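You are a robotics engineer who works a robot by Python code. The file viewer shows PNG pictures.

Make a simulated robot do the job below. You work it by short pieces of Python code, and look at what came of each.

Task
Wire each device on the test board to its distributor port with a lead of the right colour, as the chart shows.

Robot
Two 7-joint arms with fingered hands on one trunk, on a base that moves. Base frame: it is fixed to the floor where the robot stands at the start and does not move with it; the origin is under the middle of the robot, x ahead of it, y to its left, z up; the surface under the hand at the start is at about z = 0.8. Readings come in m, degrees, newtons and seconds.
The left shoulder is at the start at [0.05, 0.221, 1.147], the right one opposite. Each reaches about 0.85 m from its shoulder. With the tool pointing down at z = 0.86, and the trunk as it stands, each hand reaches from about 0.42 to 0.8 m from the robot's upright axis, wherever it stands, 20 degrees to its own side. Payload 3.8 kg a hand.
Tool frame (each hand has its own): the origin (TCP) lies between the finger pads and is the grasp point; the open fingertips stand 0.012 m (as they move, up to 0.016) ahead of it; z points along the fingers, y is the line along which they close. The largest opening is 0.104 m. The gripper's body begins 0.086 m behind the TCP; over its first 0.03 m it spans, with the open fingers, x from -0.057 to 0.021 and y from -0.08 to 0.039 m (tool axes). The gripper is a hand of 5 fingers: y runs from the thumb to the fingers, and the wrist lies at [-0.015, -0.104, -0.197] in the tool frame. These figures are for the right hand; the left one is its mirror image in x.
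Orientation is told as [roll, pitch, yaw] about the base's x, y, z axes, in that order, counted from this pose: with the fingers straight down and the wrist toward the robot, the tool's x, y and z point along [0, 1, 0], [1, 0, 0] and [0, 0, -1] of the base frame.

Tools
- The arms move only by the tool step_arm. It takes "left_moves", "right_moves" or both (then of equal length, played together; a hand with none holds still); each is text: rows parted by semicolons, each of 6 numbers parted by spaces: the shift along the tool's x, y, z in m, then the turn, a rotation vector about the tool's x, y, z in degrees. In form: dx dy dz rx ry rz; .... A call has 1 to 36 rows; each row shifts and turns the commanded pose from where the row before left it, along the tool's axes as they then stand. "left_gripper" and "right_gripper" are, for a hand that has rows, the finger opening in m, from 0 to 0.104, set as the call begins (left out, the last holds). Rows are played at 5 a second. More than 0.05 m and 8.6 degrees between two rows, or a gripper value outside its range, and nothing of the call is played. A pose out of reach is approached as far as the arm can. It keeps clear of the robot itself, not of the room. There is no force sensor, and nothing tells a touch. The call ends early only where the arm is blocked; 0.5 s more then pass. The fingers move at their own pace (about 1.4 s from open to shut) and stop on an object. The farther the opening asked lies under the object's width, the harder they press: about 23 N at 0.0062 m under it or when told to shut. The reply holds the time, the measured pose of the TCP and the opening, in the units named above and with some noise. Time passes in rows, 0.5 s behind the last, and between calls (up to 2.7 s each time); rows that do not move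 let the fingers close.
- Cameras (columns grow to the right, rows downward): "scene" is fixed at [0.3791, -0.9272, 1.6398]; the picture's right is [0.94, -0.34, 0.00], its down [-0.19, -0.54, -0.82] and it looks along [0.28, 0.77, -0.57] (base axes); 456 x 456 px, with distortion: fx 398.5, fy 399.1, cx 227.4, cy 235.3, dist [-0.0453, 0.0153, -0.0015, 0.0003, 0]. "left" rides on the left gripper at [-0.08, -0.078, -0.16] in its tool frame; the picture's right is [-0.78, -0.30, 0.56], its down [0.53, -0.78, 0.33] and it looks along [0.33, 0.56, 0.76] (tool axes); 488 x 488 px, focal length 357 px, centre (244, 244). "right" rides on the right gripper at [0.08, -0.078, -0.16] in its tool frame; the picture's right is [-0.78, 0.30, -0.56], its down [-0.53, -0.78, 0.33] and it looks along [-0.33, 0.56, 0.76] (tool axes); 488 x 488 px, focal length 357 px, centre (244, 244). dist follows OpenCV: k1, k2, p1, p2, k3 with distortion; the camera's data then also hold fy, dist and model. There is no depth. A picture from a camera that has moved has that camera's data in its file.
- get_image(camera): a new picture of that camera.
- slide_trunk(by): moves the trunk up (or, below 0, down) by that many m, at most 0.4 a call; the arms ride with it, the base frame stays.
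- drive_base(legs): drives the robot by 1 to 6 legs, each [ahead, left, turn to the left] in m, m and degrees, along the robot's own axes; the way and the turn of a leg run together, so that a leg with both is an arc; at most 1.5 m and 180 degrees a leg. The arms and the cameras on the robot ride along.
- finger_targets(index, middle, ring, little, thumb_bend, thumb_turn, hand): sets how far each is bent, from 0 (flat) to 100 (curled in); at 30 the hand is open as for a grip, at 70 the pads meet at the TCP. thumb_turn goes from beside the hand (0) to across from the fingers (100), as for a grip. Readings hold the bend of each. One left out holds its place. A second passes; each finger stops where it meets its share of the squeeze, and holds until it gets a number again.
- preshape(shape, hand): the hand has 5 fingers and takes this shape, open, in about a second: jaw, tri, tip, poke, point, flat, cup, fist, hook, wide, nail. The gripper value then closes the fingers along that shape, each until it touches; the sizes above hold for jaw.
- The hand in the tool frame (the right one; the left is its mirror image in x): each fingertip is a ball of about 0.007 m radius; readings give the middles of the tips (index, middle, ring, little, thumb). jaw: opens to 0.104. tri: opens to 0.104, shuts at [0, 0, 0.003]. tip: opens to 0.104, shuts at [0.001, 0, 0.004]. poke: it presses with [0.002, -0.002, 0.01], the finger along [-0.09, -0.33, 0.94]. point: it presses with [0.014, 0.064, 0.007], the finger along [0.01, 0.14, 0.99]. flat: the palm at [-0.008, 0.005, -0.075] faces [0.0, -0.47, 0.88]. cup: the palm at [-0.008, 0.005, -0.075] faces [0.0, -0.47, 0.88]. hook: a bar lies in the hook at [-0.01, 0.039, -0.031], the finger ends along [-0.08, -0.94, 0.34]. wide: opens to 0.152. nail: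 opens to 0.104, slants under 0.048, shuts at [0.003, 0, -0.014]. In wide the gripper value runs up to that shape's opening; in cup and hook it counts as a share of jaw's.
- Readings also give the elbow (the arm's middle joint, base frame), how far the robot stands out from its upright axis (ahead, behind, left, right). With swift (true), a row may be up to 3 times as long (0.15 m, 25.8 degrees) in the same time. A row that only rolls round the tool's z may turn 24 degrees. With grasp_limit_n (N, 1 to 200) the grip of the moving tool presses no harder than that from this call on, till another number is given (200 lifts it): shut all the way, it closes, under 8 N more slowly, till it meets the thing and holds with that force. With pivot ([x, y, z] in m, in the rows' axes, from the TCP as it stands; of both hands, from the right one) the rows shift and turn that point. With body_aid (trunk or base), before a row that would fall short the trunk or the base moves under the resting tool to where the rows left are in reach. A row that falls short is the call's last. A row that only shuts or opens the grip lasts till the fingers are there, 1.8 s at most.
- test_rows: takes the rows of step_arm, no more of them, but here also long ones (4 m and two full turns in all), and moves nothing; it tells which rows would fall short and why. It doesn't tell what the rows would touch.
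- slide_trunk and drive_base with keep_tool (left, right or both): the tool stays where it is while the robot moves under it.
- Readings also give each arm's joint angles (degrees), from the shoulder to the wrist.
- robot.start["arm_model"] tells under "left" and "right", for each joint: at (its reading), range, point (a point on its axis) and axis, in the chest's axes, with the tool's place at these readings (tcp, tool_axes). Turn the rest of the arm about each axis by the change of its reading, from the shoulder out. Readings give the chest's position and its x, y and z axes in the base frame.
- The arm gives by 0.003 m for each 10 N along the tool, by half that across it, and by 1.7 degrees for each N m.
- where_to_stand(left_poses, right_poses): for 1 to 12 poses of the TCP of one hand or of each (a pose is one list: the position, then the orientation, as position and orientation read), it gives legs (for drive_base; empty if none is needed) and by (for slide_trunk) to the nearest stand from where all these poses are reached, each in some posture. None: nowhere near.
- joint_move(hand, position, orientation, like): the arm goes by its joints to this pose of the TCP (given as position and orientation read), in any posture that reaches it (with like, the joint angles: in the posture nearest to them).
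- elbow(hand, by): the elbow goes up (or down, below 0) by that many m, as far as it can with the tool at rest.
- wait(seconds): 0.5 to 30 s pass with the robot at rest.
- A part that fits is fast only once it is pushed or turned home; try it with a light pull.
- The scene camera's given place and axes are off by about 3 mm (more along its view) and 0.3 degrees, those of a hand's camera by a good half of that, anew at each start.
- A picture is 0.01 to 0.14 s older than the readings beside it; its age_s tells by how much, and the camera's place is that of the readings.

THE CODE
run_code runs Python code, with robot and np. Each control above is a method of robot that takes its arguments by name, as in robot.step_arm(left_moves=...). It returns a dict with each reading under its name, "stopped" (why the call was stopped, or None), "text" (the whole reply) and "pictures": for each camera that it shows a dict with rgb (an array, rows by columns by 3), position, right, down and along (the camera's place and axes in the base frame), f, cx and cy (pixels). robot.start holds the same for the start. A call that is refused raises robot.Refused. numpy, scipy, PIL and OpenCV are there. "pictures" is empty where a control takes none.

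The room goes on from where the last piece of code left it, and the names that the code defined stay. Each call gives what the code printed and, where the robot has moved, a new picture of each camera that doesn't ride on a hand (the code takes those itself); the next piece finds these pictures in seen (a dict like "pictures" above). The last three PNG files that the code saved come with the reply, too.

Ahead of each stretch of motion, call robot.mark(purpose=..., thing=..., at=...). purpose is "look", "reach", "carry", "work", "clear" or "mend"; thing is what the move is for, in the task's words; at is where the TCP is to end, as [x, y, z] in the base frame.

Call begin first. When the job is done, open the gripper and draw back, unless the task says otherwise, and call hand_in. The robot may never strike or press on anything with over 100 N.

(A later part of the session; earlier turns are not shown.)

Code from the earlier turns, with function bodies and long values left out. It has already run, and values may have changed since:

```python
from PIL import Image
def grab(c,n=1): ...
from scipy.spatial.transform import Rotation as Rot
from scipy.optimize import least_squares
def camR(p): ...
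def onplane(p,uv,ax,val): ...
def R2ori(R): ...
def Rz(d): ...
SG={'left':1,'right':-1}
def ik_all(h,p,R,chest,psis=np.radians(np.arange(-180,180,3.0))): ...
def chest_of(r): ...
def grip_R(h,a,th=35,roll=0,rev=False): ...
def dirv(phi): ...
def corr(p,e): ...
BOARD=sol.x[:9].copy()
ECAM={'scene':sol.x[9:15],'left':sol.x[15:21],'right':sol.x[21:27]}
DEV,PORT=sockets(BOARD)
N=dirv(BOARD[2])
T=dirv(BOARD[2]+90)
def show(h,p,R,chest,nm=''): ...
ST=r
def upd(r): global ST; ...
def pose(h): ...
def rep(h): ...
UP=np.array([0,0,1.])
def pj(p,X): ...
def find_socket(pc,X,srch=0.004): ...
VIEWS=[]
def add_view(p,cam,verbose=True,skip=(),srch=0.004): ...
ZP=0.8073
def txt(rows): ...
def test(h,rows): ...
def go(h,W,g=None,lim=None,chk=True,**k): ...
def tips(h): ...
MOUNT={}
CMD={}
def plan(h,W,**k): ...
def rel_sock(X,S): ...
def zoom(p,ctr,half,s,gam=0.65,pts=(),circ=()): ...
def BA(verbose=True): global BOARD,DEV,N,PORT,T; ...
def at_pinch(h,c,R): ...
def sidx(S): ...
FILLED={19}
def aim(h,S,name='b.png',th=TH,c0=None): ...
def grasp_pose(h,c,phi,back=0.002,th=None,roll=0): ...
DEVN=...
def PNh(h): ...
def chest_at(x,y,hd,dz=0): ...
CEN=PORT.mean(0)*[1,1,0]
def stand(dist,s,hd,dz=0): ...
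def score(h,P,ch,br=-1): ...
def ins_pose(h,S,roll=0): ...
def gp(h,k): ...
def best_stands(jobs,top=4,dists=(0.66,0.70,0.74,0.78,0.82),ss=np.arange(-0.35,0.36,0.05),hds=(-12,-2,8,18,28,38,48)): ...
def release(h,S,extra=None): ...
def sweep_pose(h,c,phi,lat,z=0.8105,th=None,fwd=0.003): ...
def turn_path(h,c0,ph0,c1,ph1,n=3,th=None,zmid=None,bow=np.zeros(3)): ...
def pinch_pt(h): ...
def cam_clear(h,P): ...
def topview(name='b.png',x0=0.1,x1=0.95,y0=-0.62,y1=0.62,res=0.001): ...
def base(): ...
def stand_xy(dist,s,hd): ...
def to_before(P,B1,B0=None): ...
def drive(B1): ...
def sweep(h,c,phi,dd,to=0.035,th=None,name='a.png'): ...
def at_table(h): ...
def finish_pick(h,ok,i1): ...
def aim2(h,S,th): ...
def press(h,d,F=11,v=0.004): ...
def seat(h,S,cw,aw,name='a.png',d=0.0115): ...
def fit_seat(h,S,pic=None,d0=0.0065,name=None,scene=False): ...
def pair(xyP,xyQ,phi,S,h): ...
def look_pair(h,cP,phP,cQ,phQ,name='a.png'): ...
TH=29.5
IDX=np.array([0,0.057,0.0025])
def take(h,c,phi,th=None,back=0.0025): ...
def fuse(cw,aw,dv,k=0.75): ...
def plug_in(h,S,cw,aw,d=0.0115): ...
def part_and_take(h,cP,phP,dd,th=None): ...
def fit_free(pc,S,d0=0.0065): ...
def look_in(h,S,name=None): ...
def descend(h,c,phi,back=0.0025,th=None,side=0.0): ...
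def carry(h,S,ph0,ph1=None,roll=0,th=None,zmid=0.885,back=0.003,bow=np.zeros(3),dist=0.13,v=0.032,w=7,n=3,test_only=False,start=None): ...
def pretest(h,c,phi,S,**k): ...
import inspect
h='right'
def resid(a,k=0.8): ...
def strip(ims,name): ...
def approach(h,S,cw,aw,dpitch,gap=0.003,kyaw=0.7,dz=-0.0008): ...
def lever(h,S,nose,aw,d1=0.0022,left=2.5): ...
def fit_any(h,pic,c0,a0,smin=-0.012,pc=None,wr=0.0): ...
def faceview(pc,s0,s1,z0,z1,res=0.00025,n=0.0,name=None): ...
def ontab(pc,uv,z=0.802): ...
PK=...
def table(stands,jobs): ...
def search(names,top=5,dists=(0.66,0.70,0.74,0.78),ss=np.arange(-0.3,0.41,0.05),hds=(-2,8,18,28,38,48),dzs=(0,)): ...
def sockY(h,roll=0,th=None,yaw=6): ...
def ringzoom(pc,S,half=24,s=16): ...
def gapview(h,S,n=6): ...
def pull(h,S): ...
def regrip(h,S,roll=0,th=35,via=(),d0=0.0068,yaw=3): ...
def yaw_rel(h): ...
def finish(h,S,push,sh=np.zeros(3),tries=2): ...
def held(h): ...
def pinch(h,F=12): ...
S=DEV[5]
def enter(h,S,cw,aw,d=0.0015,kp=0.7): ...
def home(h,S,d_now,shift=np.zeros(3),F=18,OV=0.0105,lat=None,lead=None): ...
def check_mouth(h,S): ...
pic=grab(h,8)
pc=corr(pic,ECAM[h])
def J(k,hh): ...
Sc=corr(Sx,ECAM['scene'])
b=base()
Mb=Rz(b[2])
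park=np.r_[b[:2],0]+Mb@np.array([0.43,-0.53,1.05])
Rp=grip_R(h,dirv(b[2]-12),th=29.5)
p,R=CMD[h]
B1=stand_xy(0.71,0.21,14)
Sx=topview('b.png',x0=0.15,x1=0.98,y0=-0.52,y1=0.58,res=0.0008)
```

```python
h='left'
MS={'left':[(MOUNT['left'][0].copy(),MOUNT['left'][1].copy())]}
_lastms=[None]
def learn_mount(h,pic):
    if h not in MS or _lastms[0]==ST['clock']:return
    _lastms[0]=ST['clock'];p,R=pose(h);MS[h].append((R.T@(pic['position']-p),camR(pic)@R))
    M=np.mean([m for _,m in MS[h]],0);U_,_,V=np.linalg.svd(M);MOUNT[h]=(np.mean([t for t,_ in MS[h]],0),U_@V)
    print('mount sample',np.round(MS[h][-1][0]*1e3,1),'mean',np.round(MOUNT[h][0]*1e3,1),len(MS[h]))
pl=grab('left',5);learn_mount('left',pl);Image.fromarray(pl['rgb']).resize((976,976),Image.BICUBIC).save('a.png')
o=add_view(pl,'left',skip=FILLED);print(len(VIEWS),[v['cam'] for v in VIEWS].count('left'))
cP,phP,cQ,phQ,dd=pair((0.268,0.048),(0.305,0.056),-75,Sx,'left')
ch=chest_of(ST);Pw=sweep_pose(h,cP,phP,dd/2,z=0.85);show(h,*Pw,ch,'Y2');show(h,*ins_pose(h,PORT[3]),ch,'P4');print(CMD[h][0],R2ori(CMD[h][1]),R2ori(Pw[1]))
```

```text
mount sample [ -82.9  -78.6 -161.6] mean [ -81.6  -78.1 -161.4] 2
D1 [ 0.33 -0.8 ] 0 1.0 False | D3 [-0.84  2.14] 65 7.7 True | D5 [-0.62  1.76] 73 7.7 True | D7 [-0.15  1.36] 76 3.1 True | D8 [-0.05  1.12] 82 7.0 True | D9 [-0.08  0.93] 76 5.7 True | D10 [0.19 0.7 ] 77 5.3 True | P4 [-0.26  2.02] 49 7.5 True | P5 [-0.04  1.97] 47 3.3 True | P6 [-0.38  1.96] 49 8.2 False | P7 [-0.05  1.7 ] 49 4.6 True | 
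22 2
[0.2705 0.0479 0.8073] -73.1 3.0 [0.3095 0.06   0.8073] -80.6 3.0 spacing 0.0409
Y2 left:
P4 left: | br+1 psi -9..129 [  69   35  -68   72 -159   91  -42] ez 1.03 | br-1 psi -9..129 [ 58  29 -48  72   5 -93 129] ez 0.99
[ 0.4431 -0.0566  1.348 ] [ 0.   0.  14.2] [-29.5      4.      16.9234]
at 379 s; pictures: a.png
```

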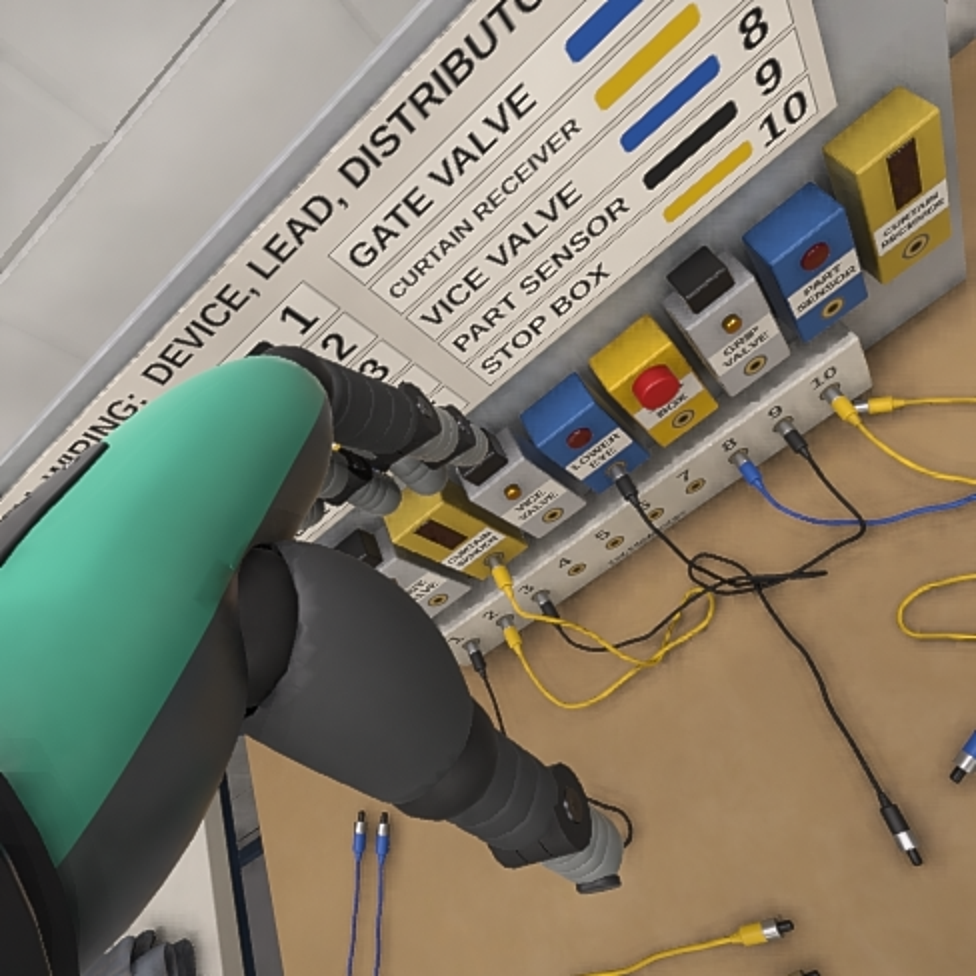

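```python
BA()
def post(h,P,ch=None,nm=''):
    q,E,mg,PS=ik_all(h,P[0],P[1],ch or chest_of(ST));print(nm,h,len(q))
    for br in (-1,1):
        idx=np.where((np.sign(q[:,5])==br)&(mg>0))[0] if len(q) else []
        for i in idx[::max(len(idx)//5,1)]:print('   br',br,'psi',round(PS[i]),np.round(q[i]).astype(int),'elbow',np.round(E[i],2),'mg',round(mg[i]))
post(h,Pw,nm='sweep');post(h,grasp_pose(h,cP,phP),nm='grasp');post(h,grasp_pose(h,cQ,phQ),nm='graspQ')
print([(j['range']) for j in robot.start['arm_model']['left']['joints']] if 'joints' in robot.start['arm_model']['left'] else robot.start['arm_model']['left'])
```

```text
board [ 0.6712  0.0729 18.3468  0.8497  0.9648 -0.     -0.      0.05    0.072 ] rms 0.49 sd [0.0005 0.0005 0.0541 0.0013 0.0013]
scene [ 0.  -4.6  1.2  1.1 -1.8 -1.5] left [-0.9  1.2  1.6 -0.7 -0.4  1. ] right [ 1.3  0.7 -0.2  2.8  1.4 -0.6] 
sweep left 480
   br -1 psi -180 [ 167   33  126  141  -94  -43 -133] elbow [0.11 0.08 1.36] mg 3
   br -1 psi -129 [ 126    2  128  141  -72  -88 -127] elbow [ 0.3  -0.02  1.26] mg 3
   br -1 psi 21 [ -16   -1   53  141   64 -103   -8] elbow [-0.05 -0.12  0.87] mg 3
   br -1 psi 72 [-57  30  53 141  86 -59   4] elbow [-0.19 -0.    1.03] mg 3
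   br -1 psi 114 [  75  131 -104  141  113  -22   -5] elbow [-0.16  0.08  1.21] mg 3
   br -1 psi 168 [  -1  141  -59  141 -101  -32 -131] elbow [0.05 0.1  1.35] mg 3
   br 1 psi -180 [167  33 126 141  86  43  47] elbow [0.11 0.08 1.36] mg 3
   br 1 psi -147 [139  13 130 141 100  72  49] elbow [0.25 0.02 1.31] mg 3
   br 1 psi -114 [114  -7 124 141 115 100  58] elbow [ 0.33 -0.05  1.21] mg 3
   br 1 psi 18 [ -14   -3   54  141 -118  105  171] elbow [-0.04 -0.13  0.87] mg 1
   br 1 psi 144 [ 29 131 -75 141  42  13  77] elbow [-0.06  0.1   1.31] mg 3
   br 1 psi 177 [-10 145 -55 141  85  40  47] elbow [0.09 0.09 1.35] mg 2
grasp left 480
   br -1 psi -180 [ 149   43  140  131  -80  -47 -145] elbow [0.14 0.13 1.29] mg 7
   br -1 psi -114 [ 105   -5  133  131  -51  -99 -122] elbow [ 0.34 -0.05  1.16] mg 13
   br -1 psi 21 [-18  -2  45 131  59 -88 -17] elbow [-0.05 -0.13  0.87] mg 13
   br -1 psi 87 [-62  46  41 131  86 -34   2] elbow [-0.17  0.06  1.06] mg 4
   br -1 psi 99 [ 105  126 -133  131   91  -24    2] elbow [-0.15  0.09  1.11] mg 13
   br -1 psi 168 [ -20  129  -44  131  -85  -36 -148] elbow [0.09 0.14 1.28] mg 13
   br 1 psi -180 [149  43 140 131 100  47  35] elbow [0.14 0.13 1.29] mg 7
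   br 1 psi -132 [117   7 139 131 119  86  49] elbow [0.31 0.01 1.22] mg 8
   br 1 psi -15 [  10  -23   63  131 -143  112  142] elbow [ 0.1  -0.19  0.87] mg 0
   br 1 psi 33 [ -26    6   42  131 -115   79  168] elbow [-0.1  -0.1   0.89] mg 4
   br 1 psi 123 [  65  114 -106  131  -41    5  147] elbow [-0.09  0.14  1.19] mg 13
   br 1 psi 171 [-23 131 -43 131  96  39  33] elbow [0.1  0.14 1.28] mg 13
graspQ left 480
   br -1 psi -168 [ 137   29  147  123  -82  -56 -134] elbow [0.22 0.09 1.28] mg 0
   br -1 psi -102 [  95  -15  123  123  -46 -105 -111] elbow [ 0.35 -0.1   1.11] mg 8
   br -1 psi 27 [-15  11  38 123  64 -85 -14] elbow [-0.05 -0.06  0.88] mg 21
   br -1 psi 93 [-61  61  40 123  98 -32  -5] elbow [-0.11  0.12  1.08] mg 5
   br -1 psi 105 [ 100  111 -127  123  110  -22  -10] elbow [-0.09  0.14  1.12] mg 20
   br -1 psi 177 [ -34  139  -32  123  -90  -43 -135] elbow [0.16 0.12 1.28] mg 8
   br 1 psi -168 [137  29 147 123  98  56  46] elbow [0.22 0.09 1.28] mg 0
   br 1 psi -117 [106  -7 132 123 124  95  62] elbow [ 0.34 -0.06  1.17] mg 15
   br 1 psi -3 [   4   -9   50  123 -134  106  151] elbow [ 0.06 -0.13  0.85] mg 9
   br 1 psi 48 [ -26   27   34  123 -106   69  172] elbow [-0.1  -0.    0.92] mg 0
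   br 1 psi 120 [ 59 106 -94 123 -38  12 145] elbow [-0.06  0.16  1.18] mg 21
   br 1 psi 171 [-30 135 -33 123  87  38  45] elbow [0.14 0.13 1.28] mg 12
{'at': [133.57, 39.97, -63.73, 86.75, 87.19, -115.17, 45.93], 'range': [[-66.0, 170.0], [-23.0, 147.0], [-147.0, 147.0], [2.0, 144.0], [-164.0, 164.0], [-115.0, 115.0], [-172.0, 172.0]], 'point': [[0.0397, 0.1521, 0.0002], [0.0397, 0.2211, 0.0002], [0.0883, 0.2774, 0.0465], [0.2051, 0.3883, 0.1757], [0.2364, 0.3403, 0.2685], [0.2684, 0.1954, 0.435], [0.3073, 0.1953, 0.3961]], 'axis': [[0.0, -1.0, 0.0], [-0.6894, 0.0, 0.7244], [-0.5552, -0.6423, -0.5284], [0.8241, -0.3392, -0.4536], [-0.1435, 0.6498, -0.7465], [-0.5069, -0.696, -0.5085], [-0.7083, 0.0001, 0.7059]], 'slides': [False, False, False, False, False, False, False], 'tcp': [0.3995, 0.1803, 0.2544], 'tool_axes': [[-0.0004, 1.0, -0.0006], [0.99, 0.0005, 0.1408], [0.1408, -0.0005, -0.99]]}
at 379 s; pictures: none, as the robot has not moved
```

```python
print('IDX',IDX)
Pw=sweep_pose(h,cP,phP,min(dd/2,0.02),z=0.838)
Ra=Rot.from_matrix(CMD[h][1]);dRv=(Rot.from_matrix(Pw[1])*Ra.inv()).as_rotvec()
Rk=lambda k:(Rot.from_rotvec(dRv*k)*Ra).as_matrix()
W=[(np.array([0.45,0.04,1.10]),Rk(0.5)),(np.array([0.37,0.07,0.885]),Rk(0.95)),Pw]
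rows=plan(h,W,v=0.048,w=8,blend=0.08);print(test(h,rows),Pw[0])
print(robot.test_rows(left_moves=txt(rows))['text'][:900])
```

```text
IDX [0.     0.057  0.0025]
test left 16 every row is in reach
True [0.2359 0.0355 0.8441]
every row is in reach
left fingertips at the last pose, as now bent (base frame): [[0.293, 0.046, 0.84], [0.289, 0.059, 0.831], [0.285, 0.076, 0.826], [0.276, 0.096, 0.836], [0.18, 0.017, 0.847]]
at 379 s; pictures: scene
```

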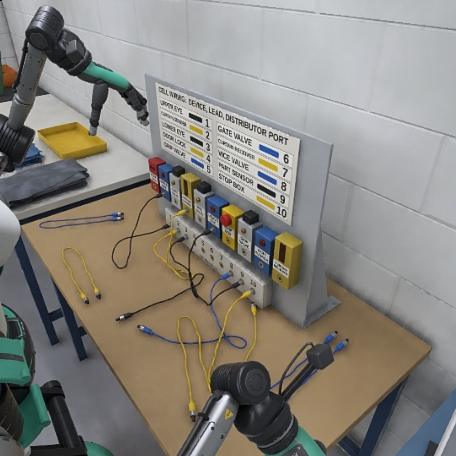

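```python
robot.mark(purpose='reach',thing='yellow lead for port 4',at=grasp_pose(h,cP,phP)[0].tolist())
upd(robot.preshape(shape='nail',hand='left'))
go(h,W,g=0.104,lim=10,v=0.048,w=8,blend=0.08);tips(h);print(ST['left_fingertips'])
pic=grab(h,2);learn_mount(h,pic)
cP,phP,dd=look_pair(h,cP,phP,cQ,phQ);Image.fromarray(pic['rgb']).resize((976,976),Image.BICUBIC).save('b.png')
```

```text
test left 16 every row is in reach
err [1.8 0.9 1.6] 0.21
left p [0.2377, 0.0364, 0.8457] o [-29.5, 3.8, 17.0] open 0.0979 q [82.7, 131.1, -110.6, 140.3, 105.0, -24.8, -0.8] elbow [-0.1683, 0.0768, 1.1797] t 384.2
left tips tool [0.     0.0577 0.0022] [ 0.0002 -0.06    0.0021] base [0.293  0.0522 0.84  ] [0.1806 0.018  0.8478] bend [31.0, 93.0, 95.0, 96.0, 30.0, 97.0] open 0.0979
[[0.0, 0.0577, 0.0022], [0.0089, -0.0029, -0.0475], [0.0245, -0.0078, -0.0555], [0.0365, -0.0081, -0.0608], [0.0002, -0.06, 0.0021]]
mount sample [ -82.2  -79.1 -158.3] mean [ -81.8  -78.4 -160.4] 3
plug [0.27   0.044  0.8073] -73.5 cost 4.8 moved [-0.5 -3.9  0. ] -0.4 cmd-hand [-1.4  0.5  0.1]
neighbour [0.3143 0.0559 0.8073] -93.9 11.5 spacing 0.0458
at 385 s; pictures: scene, a.png, b.png
```

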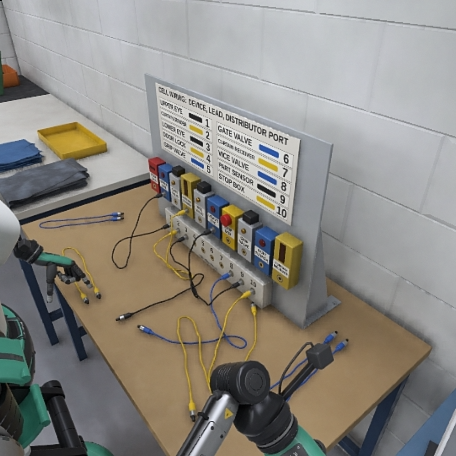

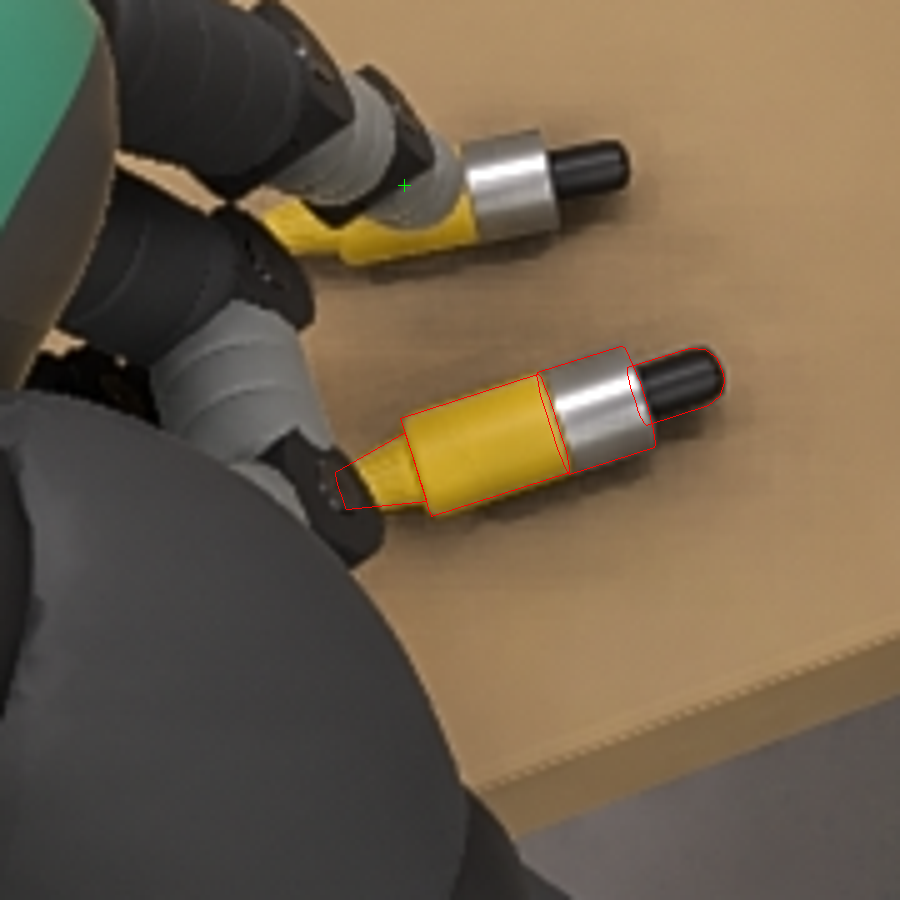

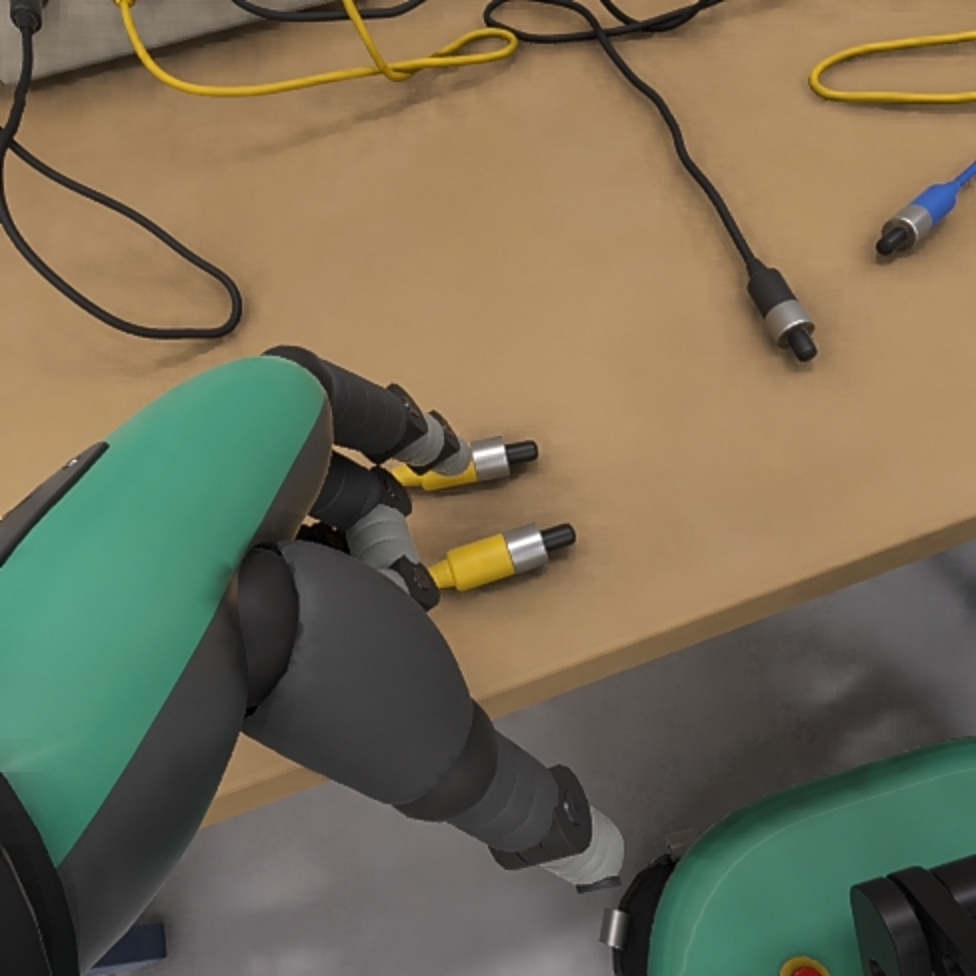

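```python
ok,phi=part_and_take(h,cP,phP,0.039);rep(h)
pic=grab(h,1);learn_mount(h,pic)
```

```text
reading-cmd [1.1 1.9 0.2]
plug [0.2696 0.0443 0.8073] -73.3 cost 5.1 moved [ 1.  -0.2  0. ] 0.2 cmd-hand [-0.2 -0.   1.1]
left tips tool [-0.002   0.0185 -0.0137] [-0.0016 -0.0222 -0.0151] base [0.2878 0.0539 0.8066] [0.2486 0.043  0.8077] bend [71.0, 93.0, 95.0, 96.0, 50.0, 100.0] open 0.0272
pinch height 0.8072
left tips tool [-0.0042  0.011  -0.0126] [-0.003  -0.0148 -0.0154] base [0.2814 0.0495 0.8068] [0.256  0.0443 0.8087] bend [74.0, 93.0, 95.0, 97.0, 50.0, 100.0] open 0.0109
picked True
left p [0.2716, 0.0439, 0.7938] o [-29.4, 0.0, 17.0] open 0.0109 q [84.6, 117.5, -120.4, 131.4, 100.2, -11.8, 0.4] elbow [-0.1228, 0.1228, 1.1594] t 392.6
mount sample [ -81.4  -77.6 -159.8] mean [ -81.7  -78.2 -160.2] 4
at 393 s; pictures: scene, b.png, a.png
```

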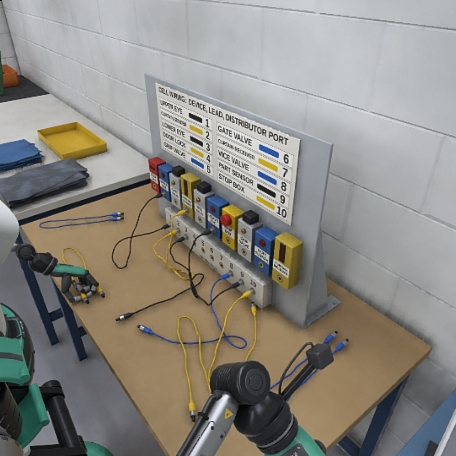

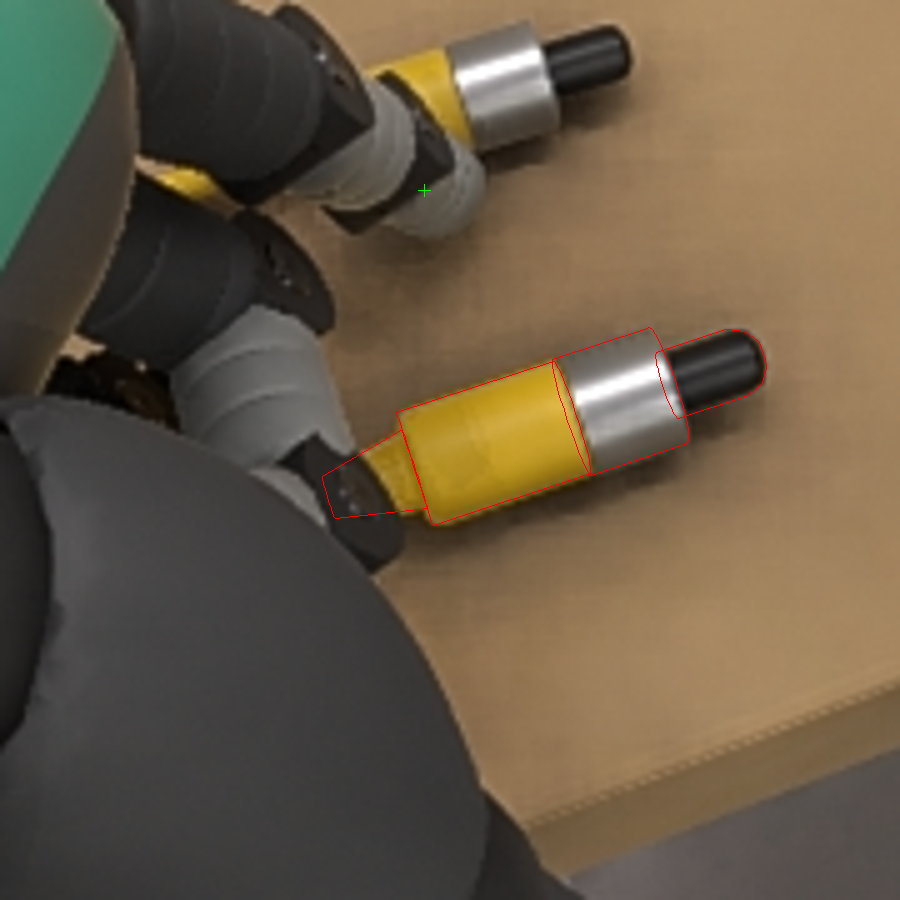

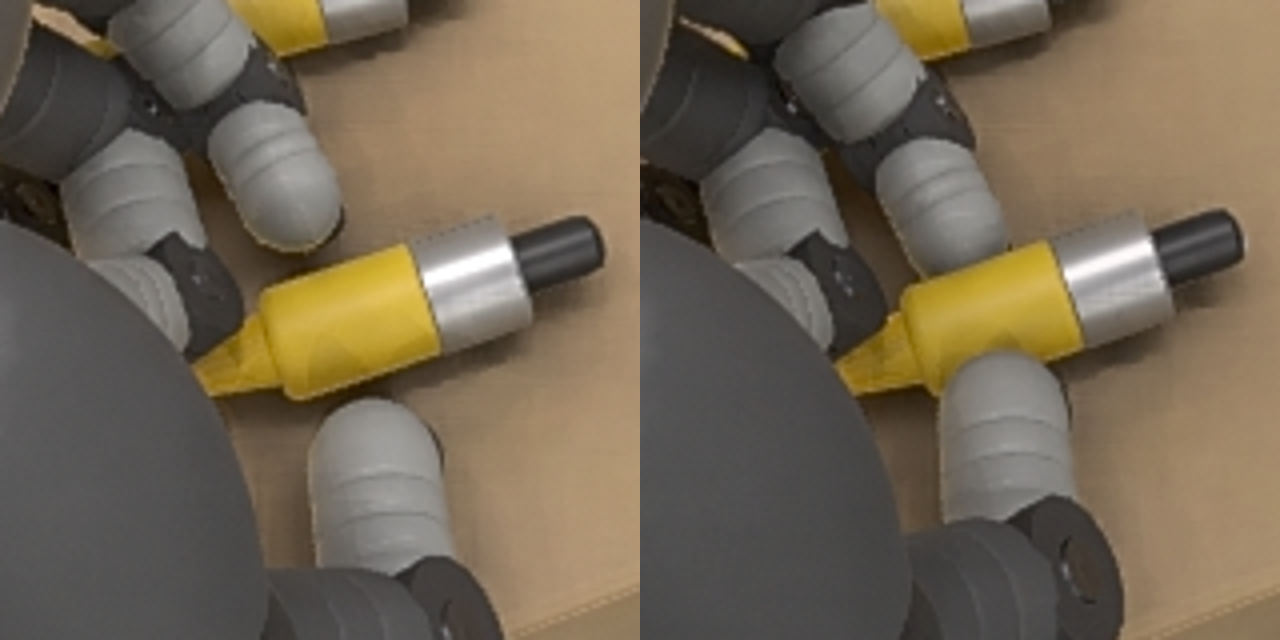

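```python
def tri_curve(pc,uvs,poly,zs=np.arange(0.80,0.98,0.001)):
    C=corr(Sx,ECAM['scene'])['position'];poly=np.array(poly,float);Q=np.vstack([np.linspace(poly[i],poly[i+1],30) for i in range(len(poly)-1)]);out=[]
    for uv in uvs:
        X=np.array([onplane(pc,np.array([uv],float)/2,2,z)[0] for z in zs]);Y=C+(X-C)*((ZP-C[2])/(X[:,2]-C[2]))[:,None]
        D=np.linalg.norm(Y[:,None,:2]-Q[None],axis=2).min(1);i=D.argmin();out.append(X[i])
        print('   n %.3f s %.3f z %.3f (%.1f)'%((X[i]-CEN)@N,-(X[i]-CEN)@T,X[i][2],D[i]*1e3))
    return np.array(out)
o2w=lambda P:[(0.98-v*0.0008,0.58-u*0.0008) for u,v in P]
pcl=corr(pl,ECAM['left'])
print('Y1 down');tri_curve(pcl,[(512,600),(530,615),(565,622),(600,638),(635,660),(655,662)],o2w([(205,415),(235,450),(300,462),(380,480),(450,500),(520,528),(590,546),(640,520)]))
print('K2 first run');tri_curve(pcl,[(565,638),(590,648),(625,645),(660,625),(690,595)],o2w([(425,455),(445,490),(480,512),(520,515),(570,508),(615,480),(650,470),(700,475)]))
print('K2 down');tri_curve(pcl,[(632,500),(660,530),(690,563),(720,582),(760,585),(825,573)],o2w([(415,330),(440,375),(490,410),(550,440),(630,468),(700,478),(760,488),(812,484)]))
```

```text
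Y1 down
   n -0.047 s -0.108 z 0.963 (0.5)
   n -0.068 s -0.099 z 0.961 (0.3)
   n -0.078 s -0.085 z 0.927 (0.3)
   n -0.090 s -0.077 z 0.879 (0.3)
   n -0.109 s -0.071 z 0.830 (0.3)
   n -0.118 s -0.057 z 0.821 (0.3)
K2 first run
   n -0.056 s -0.122 z 0.847 (0.5)
   n -0.080 s -0.102 z 0.848 (0.0)
   n -0.099 s -0.066 z 0.853 (1.7)
   n -0.099 s -0.028 z 0.847 (0.3)
   n -0.073 s 0.004 z 0.800 (0.3)
K2 down
   n -0.033 s 0.033 z 0.960 (0.2)
   n -0.068 s 0.038 z 0.952 (0.6)
   n -0.091 s 0.038 z 0.911 (0.3)
   n -0.101 s 0.044 z 0.861 (0.0)
   n -0.109 s 0.069 z 0.820 (0.4)
   n -0.145 s 0.122 z 0.864 (3.8)
at 393 s; pictures: none, as the robot has not moved
```

```python
def carry(h,S,ph0,ph1=None,roll=0,th=None,zmid=0.885,back=0.003,bow=np.zeros(3),dist=0.14,v=0.032,w=7,n=3,test_only=False,start=None,off=0.0,lead=1.5,th0=None):
    ph1=BOARD[2]+SG[h]*lead if ph1 is None else ph1;th=th or TH
    p,R=start or CMD[h];Ri=sockY(h,roll,th,lead);pre=S-N*(0.034+back+0.010);c0=p+R@PNh(h);o=-T*off
    c1=S-N*dist+o;c1[2]=max(zmid,S[2]+0.004);c0u=c0.copy();c0u[2]=zmid
    W=[(p+UP*0.03,R)]+turn_path(h,c0u,ph0,c1,ph1+(ph0-ph1)*0.08,n,th=th0 or th,bow=bow)+[at_pinch(h,c1,grip_R(h,dirv(ph1+(ph0-ph1)*0.08),th=th,roll=roll*0.7))]
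    if off: W+=[at_pinch(h,pre-N*0.022+o+UP*(c1[2]-S[2])*0.6,Ri),at_pinch(h,pre-N*0.004+o*0.25+UP*0.004,Ri)]
    else: W+=[at_pinch(h,pre-N*0.025+UP*max(0.003,(c1[2]-S[2])*0.3),Ri)]
    W+=[at_pinch(h,pre,Ri)]
    if test_only: return W
    robot.mark(purpose='carry',thing='lead to '+('port %d'%(sidx(S)-9) if sidx(S)>9 else DEVN[sidx(S)].lower()),at=(S-N*0.03).tolist())
    go(h,W,v=v,w=w,blend=0.025,ramp=2.5);tips(h);return held(h)
S=PORT[3]
print(cam_clear(h,at_pinch(h,S-N*0.02,sockY(h,0,30,2.5))))
ok=carry(h,S,phi,th=30,zmid=0.89,n=2,off=0.025)
if ok:
    pic=grab(h,1);learn_mount(h,pic)
    cw,aw,pic,dv=aim2(h,S,30);Image.fromarray(pic['rgb']).resize((976,976),Image.BICUBIC).save('b.png')
```

```text
[-0.008  -0.0016  1.0228]
test left 22 every row is in reach
err [-0.6 -0.8  0.4] 0.36
left p [0.6064, 0.1309, 0.8361] o [-29.7, -0.2, 109.9] open 0.0071 q [96.3, 38.4, -111.5, 78.9, 47.7, -83.1, 158.3] elbow [0.2541, 0.1012, 1.1248] t 397.5
left tips tool [-0.0042  0.01   -0.0135] [-0.0034 -0.0143 -0.0156] base [0.6002 0.1392 0.8499] [0.6068 0.1158 0.8513] bend [74.0, 100.0, 100.0, 100.0, 50.0, 100.0] open 0.0071
mount sample [ -79.4  -78.5 -160.7] mean [ -81.2  -78.3 -160.3] 5
no sockets seen
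in hand: along,lat,up,pitch,yaw [ 1.42  0.23 -1.55 -2.11 -2.81] cost 7.0 nose tool [-0.0339 -0.0027  0.0034]
target seen False nose rel (n,left,up) [-13.6  -1.2  -0.2] axis left,up [-1.2  1.9] hand-cmd [-2.4 -0.3 -0. ]
scene: blob off px [2.18 0.05] -> along ray mm 8.0 J 0.12
at 398 s; pictures: scene, c.png, b.png
```

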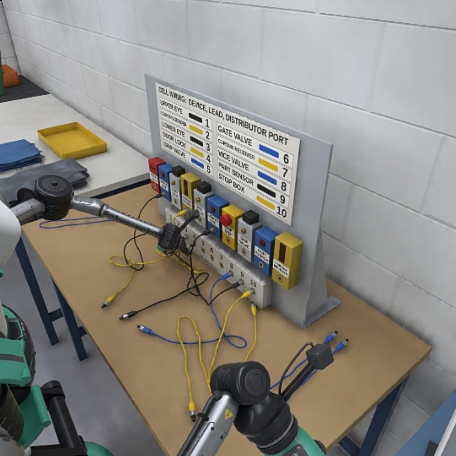

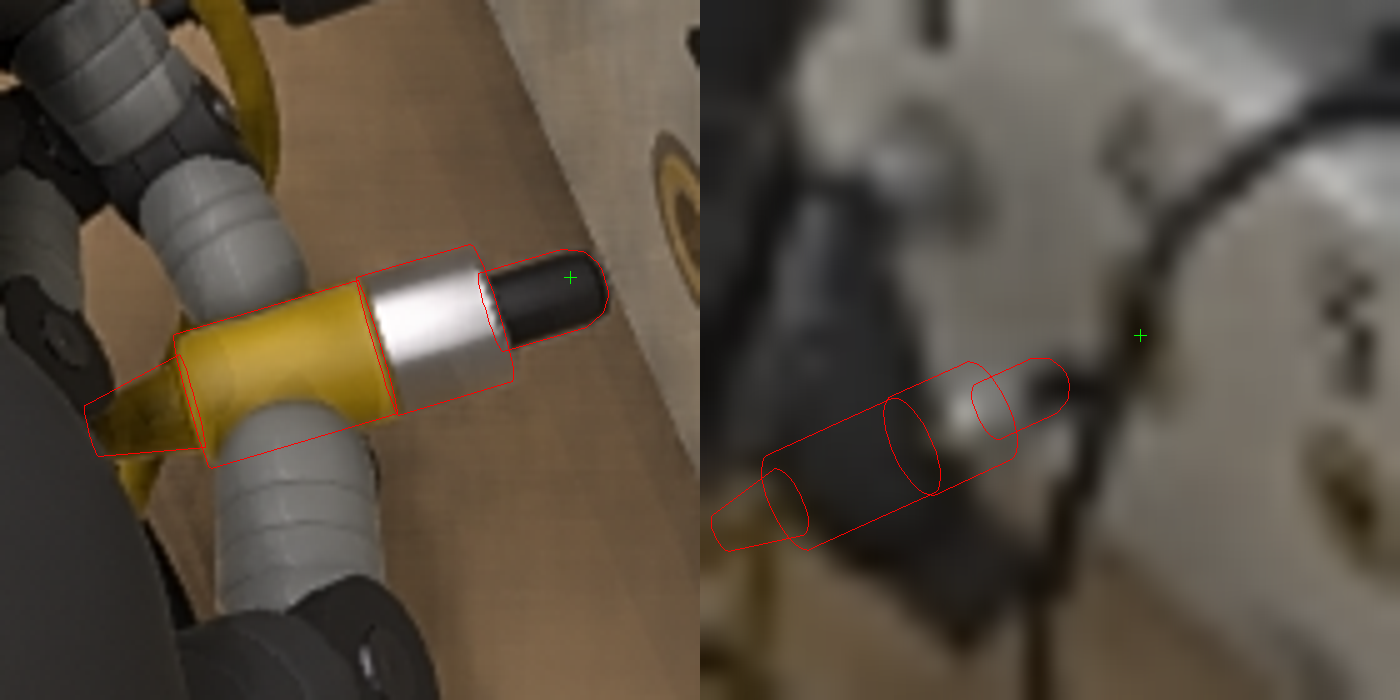

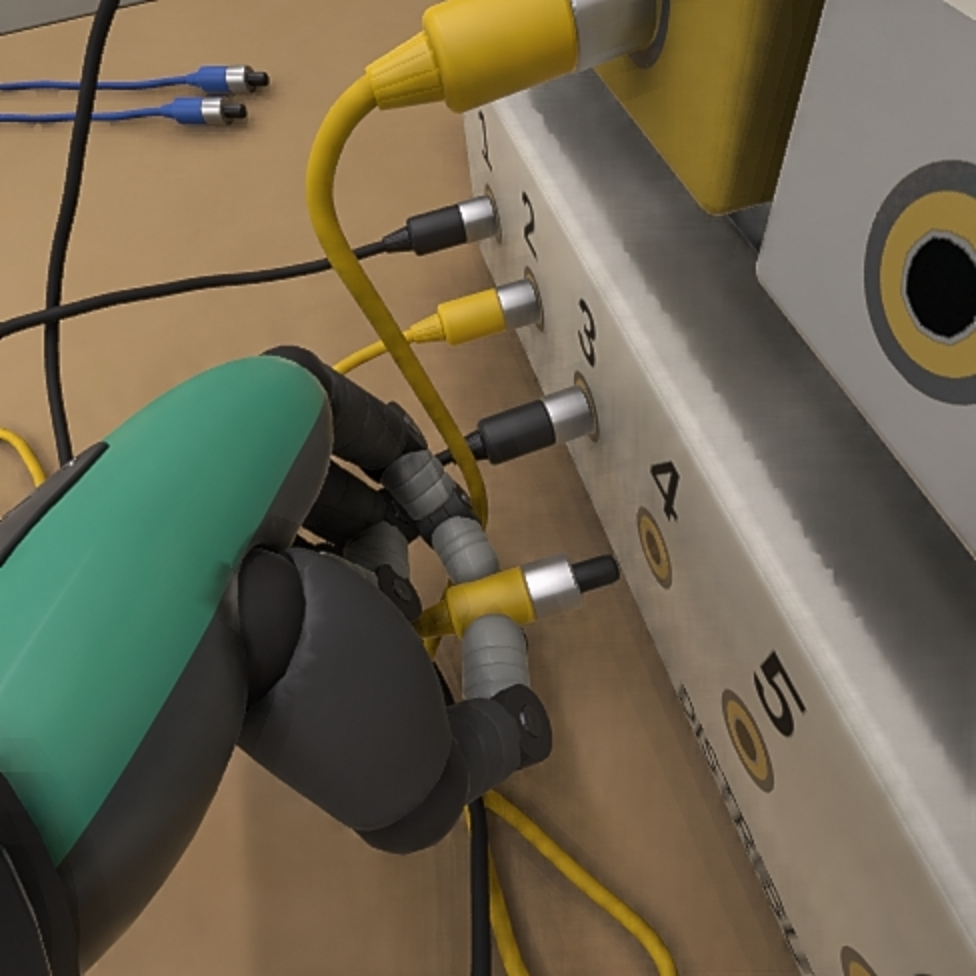

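```python
pc=corr(pic,ECAM[h])
for k,X in ((13,PORT[3]),(14,PORT[4]),(4,DEV[4])):
    f=find_socket(pc,X,0.005);print(k,None if f is None else (np.round(f['d']*1e3,2),round(f['con'],1),round(f['asym'],1)))
strip([zoom(pc,X,30,8,gam=0.8,pts=[X],circ=[(X,0.0105)]) for X in (PORT[3],PORT[4])],'a.png')
```

```text
13 (array([ 0.91, -0.43]), np.float32(15.5), np.float64(23.6))
14 (array([-4.43, -2.26]), np.float32(24.1), np.float64(32.7))
4 None
at 398 s; pictures: a.png
```

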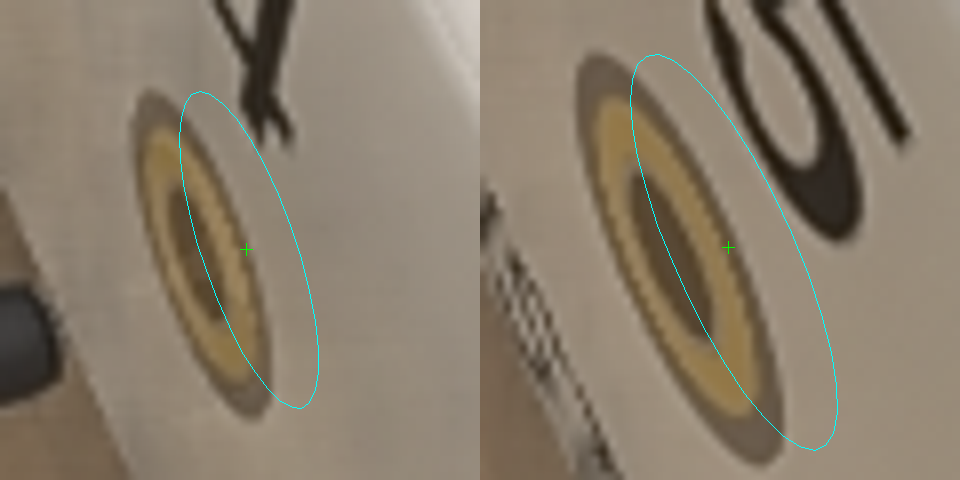

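```python
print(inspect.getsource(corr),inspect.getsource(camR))
_grab0=grab if '_grab0' not in globals() else _grab0
def learn_mount(h,pic):
    if h not in MS or _lastms[0]==ST['clock']:return
    _lastms[0]=ST['clock'];p,R=pose(h);MS[h].append((R.T@(pic['position']-p),camR(pic)@R))
    M=np.mean([m for _,m in MS[h]],0);U_,_,V=np.linalg.svd(M);MOUNT[h]=(np.mean([t for t,_ in MS[h]],0),U_@V)
def grab(c,n=1):
    p=_grab0(c,n)
    if c!='scene':
        learn_mount(c,p);q,R=pose(c);pos=q+R@MOUNT[c][0]
        if np.linalg.norm(pos-p['position'])<0.006:
            M=0.5*(camR(p)+MOUNT[c][1]@R.T);U_,_,V=np.linalg.svd(M);M=U_@V
            p['position']=0.5*(p['position']+pos);p['right'],p['down'],p['along']=M[0],M[1],M[2]
    return p
def refine(pic,h,skip=(),verbose=True,force=None):
    pc=corr(pic,ECAM[h]);X=np.vstack([DEV,PORT]);o={}
    for k in range(20):
        if k in skip or np.linalg.norm(X[k]-pc['position'])>0.33: continue
        for dn in (0,-0.0017,0.0017,-0.0034,0.0034):
            f=find_socket(pc,X[k]+N*dn,0.004)
            if f is None: break
            if f['con']>25 and f['asym']<(0.3 if k==force else 0.2)*f['con'] and np.abs(f['d']).max()<0.006:o[k]=f['uv'];break
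    if not o:
        print('no sockets seen',end=' ');return pc,o
    ks=list(o);UV=np.array([o[k] for k in ks]);sg=np.array([0.25+0.1e-3*357/np.linalg.norm(X[k]-pc['position']) for k in ks])[:,None]
    s=least_squares(lambda e:np.r_[((pj(corr(pc,e*1e-3),X[ks])-UV)/sg).ravel(),e/np.array([.9,.9,.9,1.8,1.8,1.8])],np.zeros(6),loss='soft_l1')
    if verbose: print('sockets',ks,'cam fix',np.round(s.x,1),'res',np.round(pj(corr(pc,s.x*1e-3),X[ks])-UV,1).tolist())
    return corr(pc,s.x*1e-3),o
cw,aw,pic=aim(h,S,th=30,c0=[2,0,0,0,0],name='c.png');BA()
cw,aw,pic=aim(h,S,th=30,c0=[2,0,0,0,0],name='c.png');VIEWS.pop()
```

```text
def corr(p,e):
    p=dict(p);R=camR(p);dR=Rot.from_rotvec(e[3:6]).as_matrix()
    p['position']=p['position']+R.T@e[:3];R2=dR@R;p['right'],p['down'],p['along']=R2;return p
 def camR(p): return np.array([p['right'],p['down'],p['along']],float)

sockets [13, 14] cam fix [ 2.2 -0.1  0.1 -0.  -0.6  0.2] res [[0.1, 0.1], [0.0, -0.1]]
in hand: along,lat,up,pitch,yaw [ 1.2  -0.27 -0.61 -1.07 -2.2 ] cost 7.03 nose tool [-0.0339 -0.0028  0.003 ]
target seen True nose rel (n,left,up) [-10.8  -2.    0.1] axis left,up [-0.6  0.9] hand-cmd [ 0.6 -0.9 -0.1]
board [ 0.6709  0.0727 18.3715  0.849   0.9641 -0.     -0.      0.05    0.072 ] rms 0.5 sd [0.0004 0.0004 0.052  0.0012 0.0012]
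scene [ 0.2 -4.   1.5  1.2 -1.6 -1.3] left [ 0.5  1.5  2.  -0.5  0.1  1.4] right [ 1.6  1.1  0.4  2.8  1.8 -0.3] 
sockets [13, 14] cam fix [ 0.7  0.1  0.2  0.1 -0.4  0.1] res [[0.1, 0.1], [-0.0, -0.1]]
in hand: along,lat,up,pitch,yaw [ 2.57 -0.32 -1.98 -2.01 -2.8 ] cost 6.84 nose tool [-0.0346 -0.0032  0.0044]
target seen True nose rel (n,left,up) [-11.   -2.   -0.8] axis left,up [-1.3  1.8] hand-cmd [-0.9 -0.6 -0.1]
at 398 s; pictures: c.png
```

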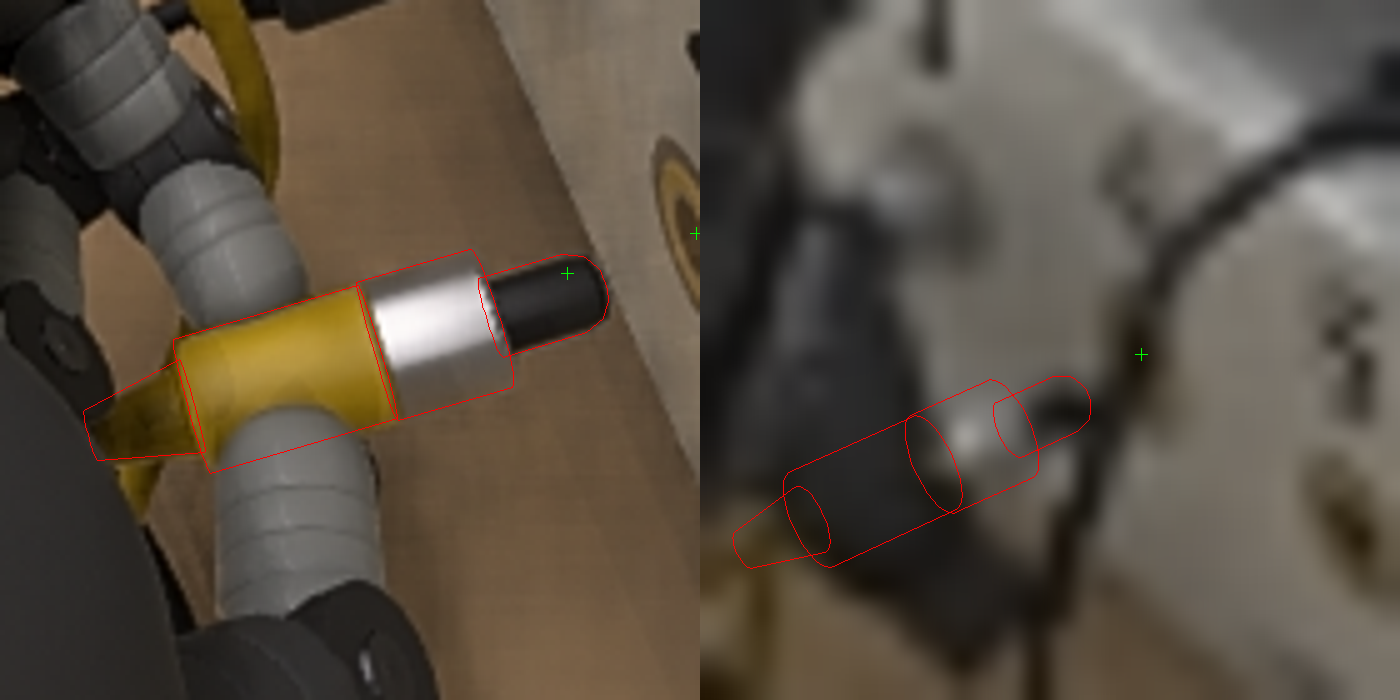

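```python
src=inspect.getsource(BA).replace("out.append((x[[5,6,7,8]]-[0,0,.05,.072])/0.0001)","out.append((x[[5,6,7,8]]-[0,0,.05,.072])/0.0001);out.append((x[[3,4]]-[0.85,0.965])/0.0004)")
exec(src);BA();S=PORT[3]
cw,aw,pic=aim(h,S,th=30,c0=[2,0,0,0,0],name='c.png');VIEWS.pop()
a2,d=enter(h,S,cw,aw)
```

```text
board [ 0.6708  0.0726 18.3709  0.8499  0.965  -0.     -0.      0.05    0.072 ] rms 0.5 sd [0.0004 0.0004 0.052  0.0003 0.0003]
scene [ 0.2 -4.5  1.1  1.  -1.5 -1.3] left [ 0.3  1.2  1.3 -0.5  0.2  1.4] right [ 1.7  0.6 -0.3  2.8  1.8 -0.3] 
sockets [13, 14] cam fix [ 0.8 -0.   0.2  0.  -0.4  0.1] res [[0.1, 0.1], [-0.0, -0.1]]
in hand: along,lat,up,pitch,yaw [ 2.34 -0.23 -1.46 -1.46 -2.58] cost 6.94 nose tool [-0.0345 -0.003   0.0041]
target seen True nose rel (n,left,up) [-10.6  -1.6  -0.7] axis left,up [-1.   1.2] hand-cmd [-0.8 -0.5 -0. ]
pitch share 0.0 lead 2.3 axis after [-0.2  1.2] camera at seat [-0.0117 -0.0026  1.0234]
lag 0.8 tipmid [-35.6   1.2   0.5] open 0.0065 depth 1.8 yaw,pitch [-3.9  7.9] lat 0.0 cost 7.9 tipmid-centre [-3.7 -1.1  4.8] nsock 2
at 399 s; pictures: scene, c.png, a.png
```

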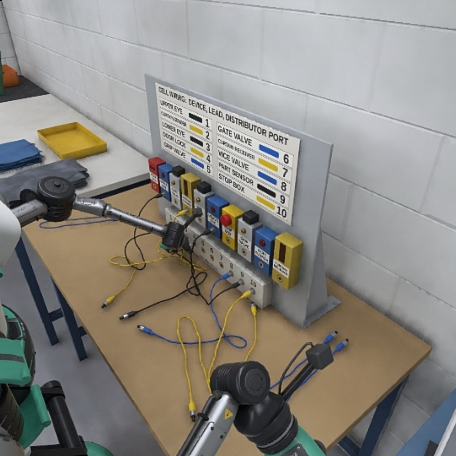

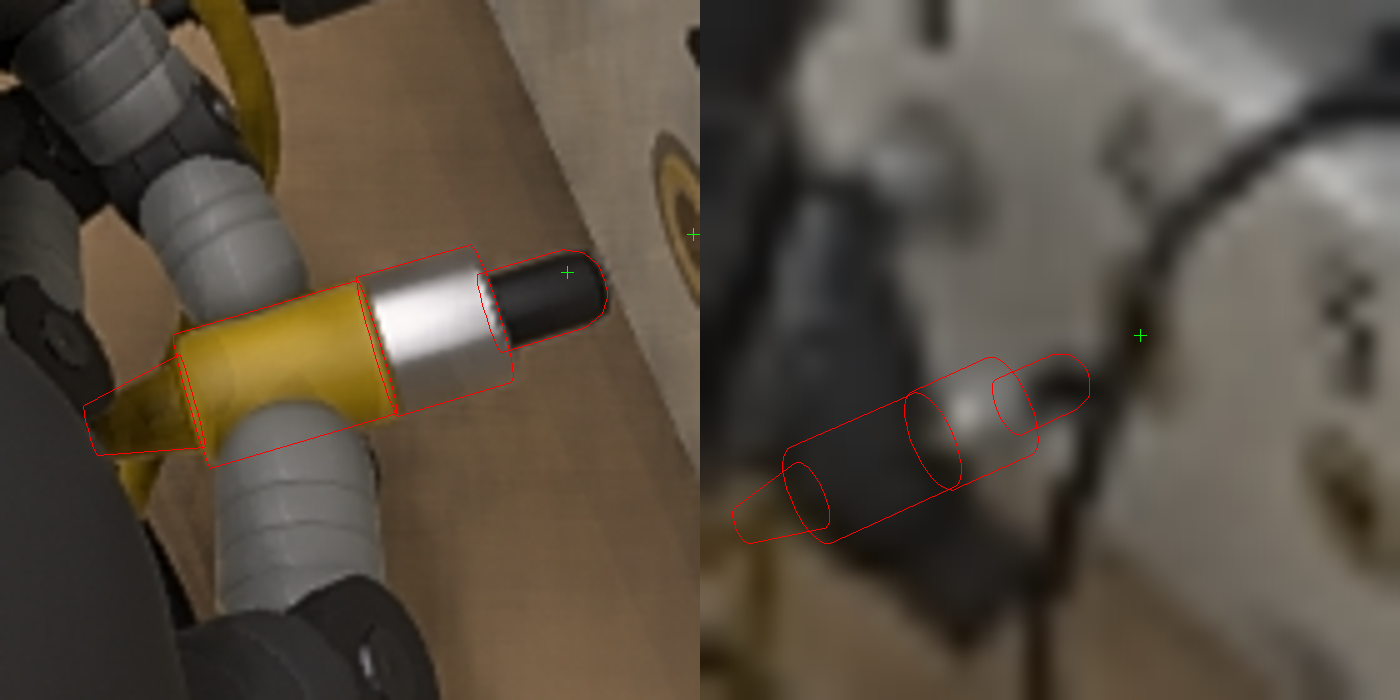

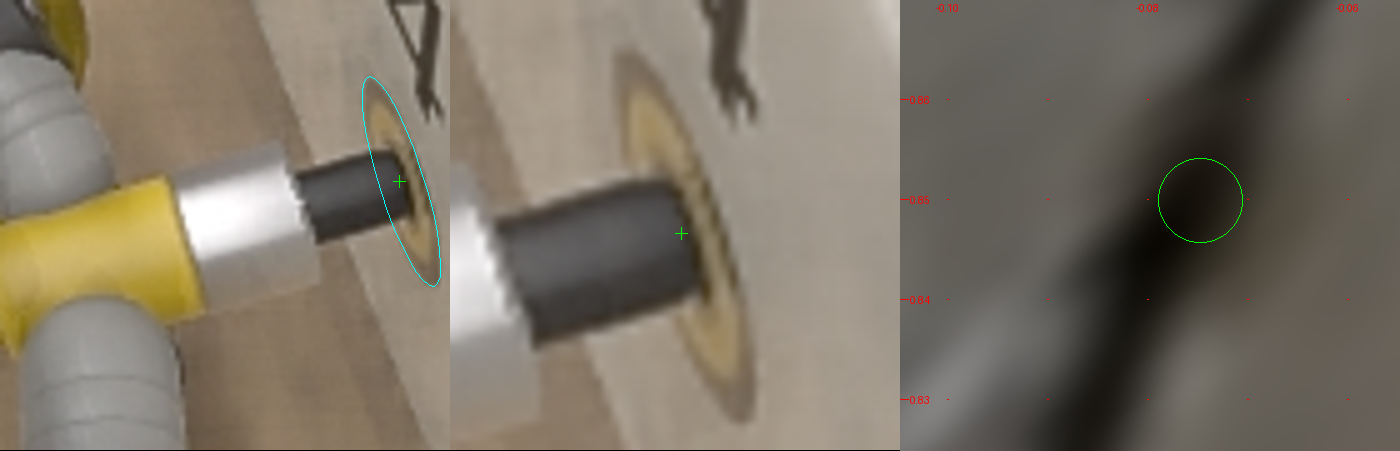

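```python
ok=home(h,S,0.0015,UP*0.0006)
```

```text
thumb lead 2.3 -> 2.5 lateral step 3.6 up 0.6
lag 7.3 tipmid [-22.3  -0.2   1.9] open 0.0065 depth 12.6 yaw,pitch [-2.9  6.5] lat 0.1 cost 7.5 tipmid-centre [-1.1 -1.4  4.4] nsock 1
   cmd pinch [-14.3  -2.3   1.1] index ahead 1.7
lag -1.8 tipmid [-25.4  -0.8   1.8] open 0.0072 depth 11.2 yaw,pitch [ 3.3 -0.3] lat 0.0 cost 6.7 tipmid-centre [-2.6  0.5  1.7] nsock 2
HOME camera [-0.0149 -0.0008  1.0254]
at 402 s; pictures: scene, a.png
```

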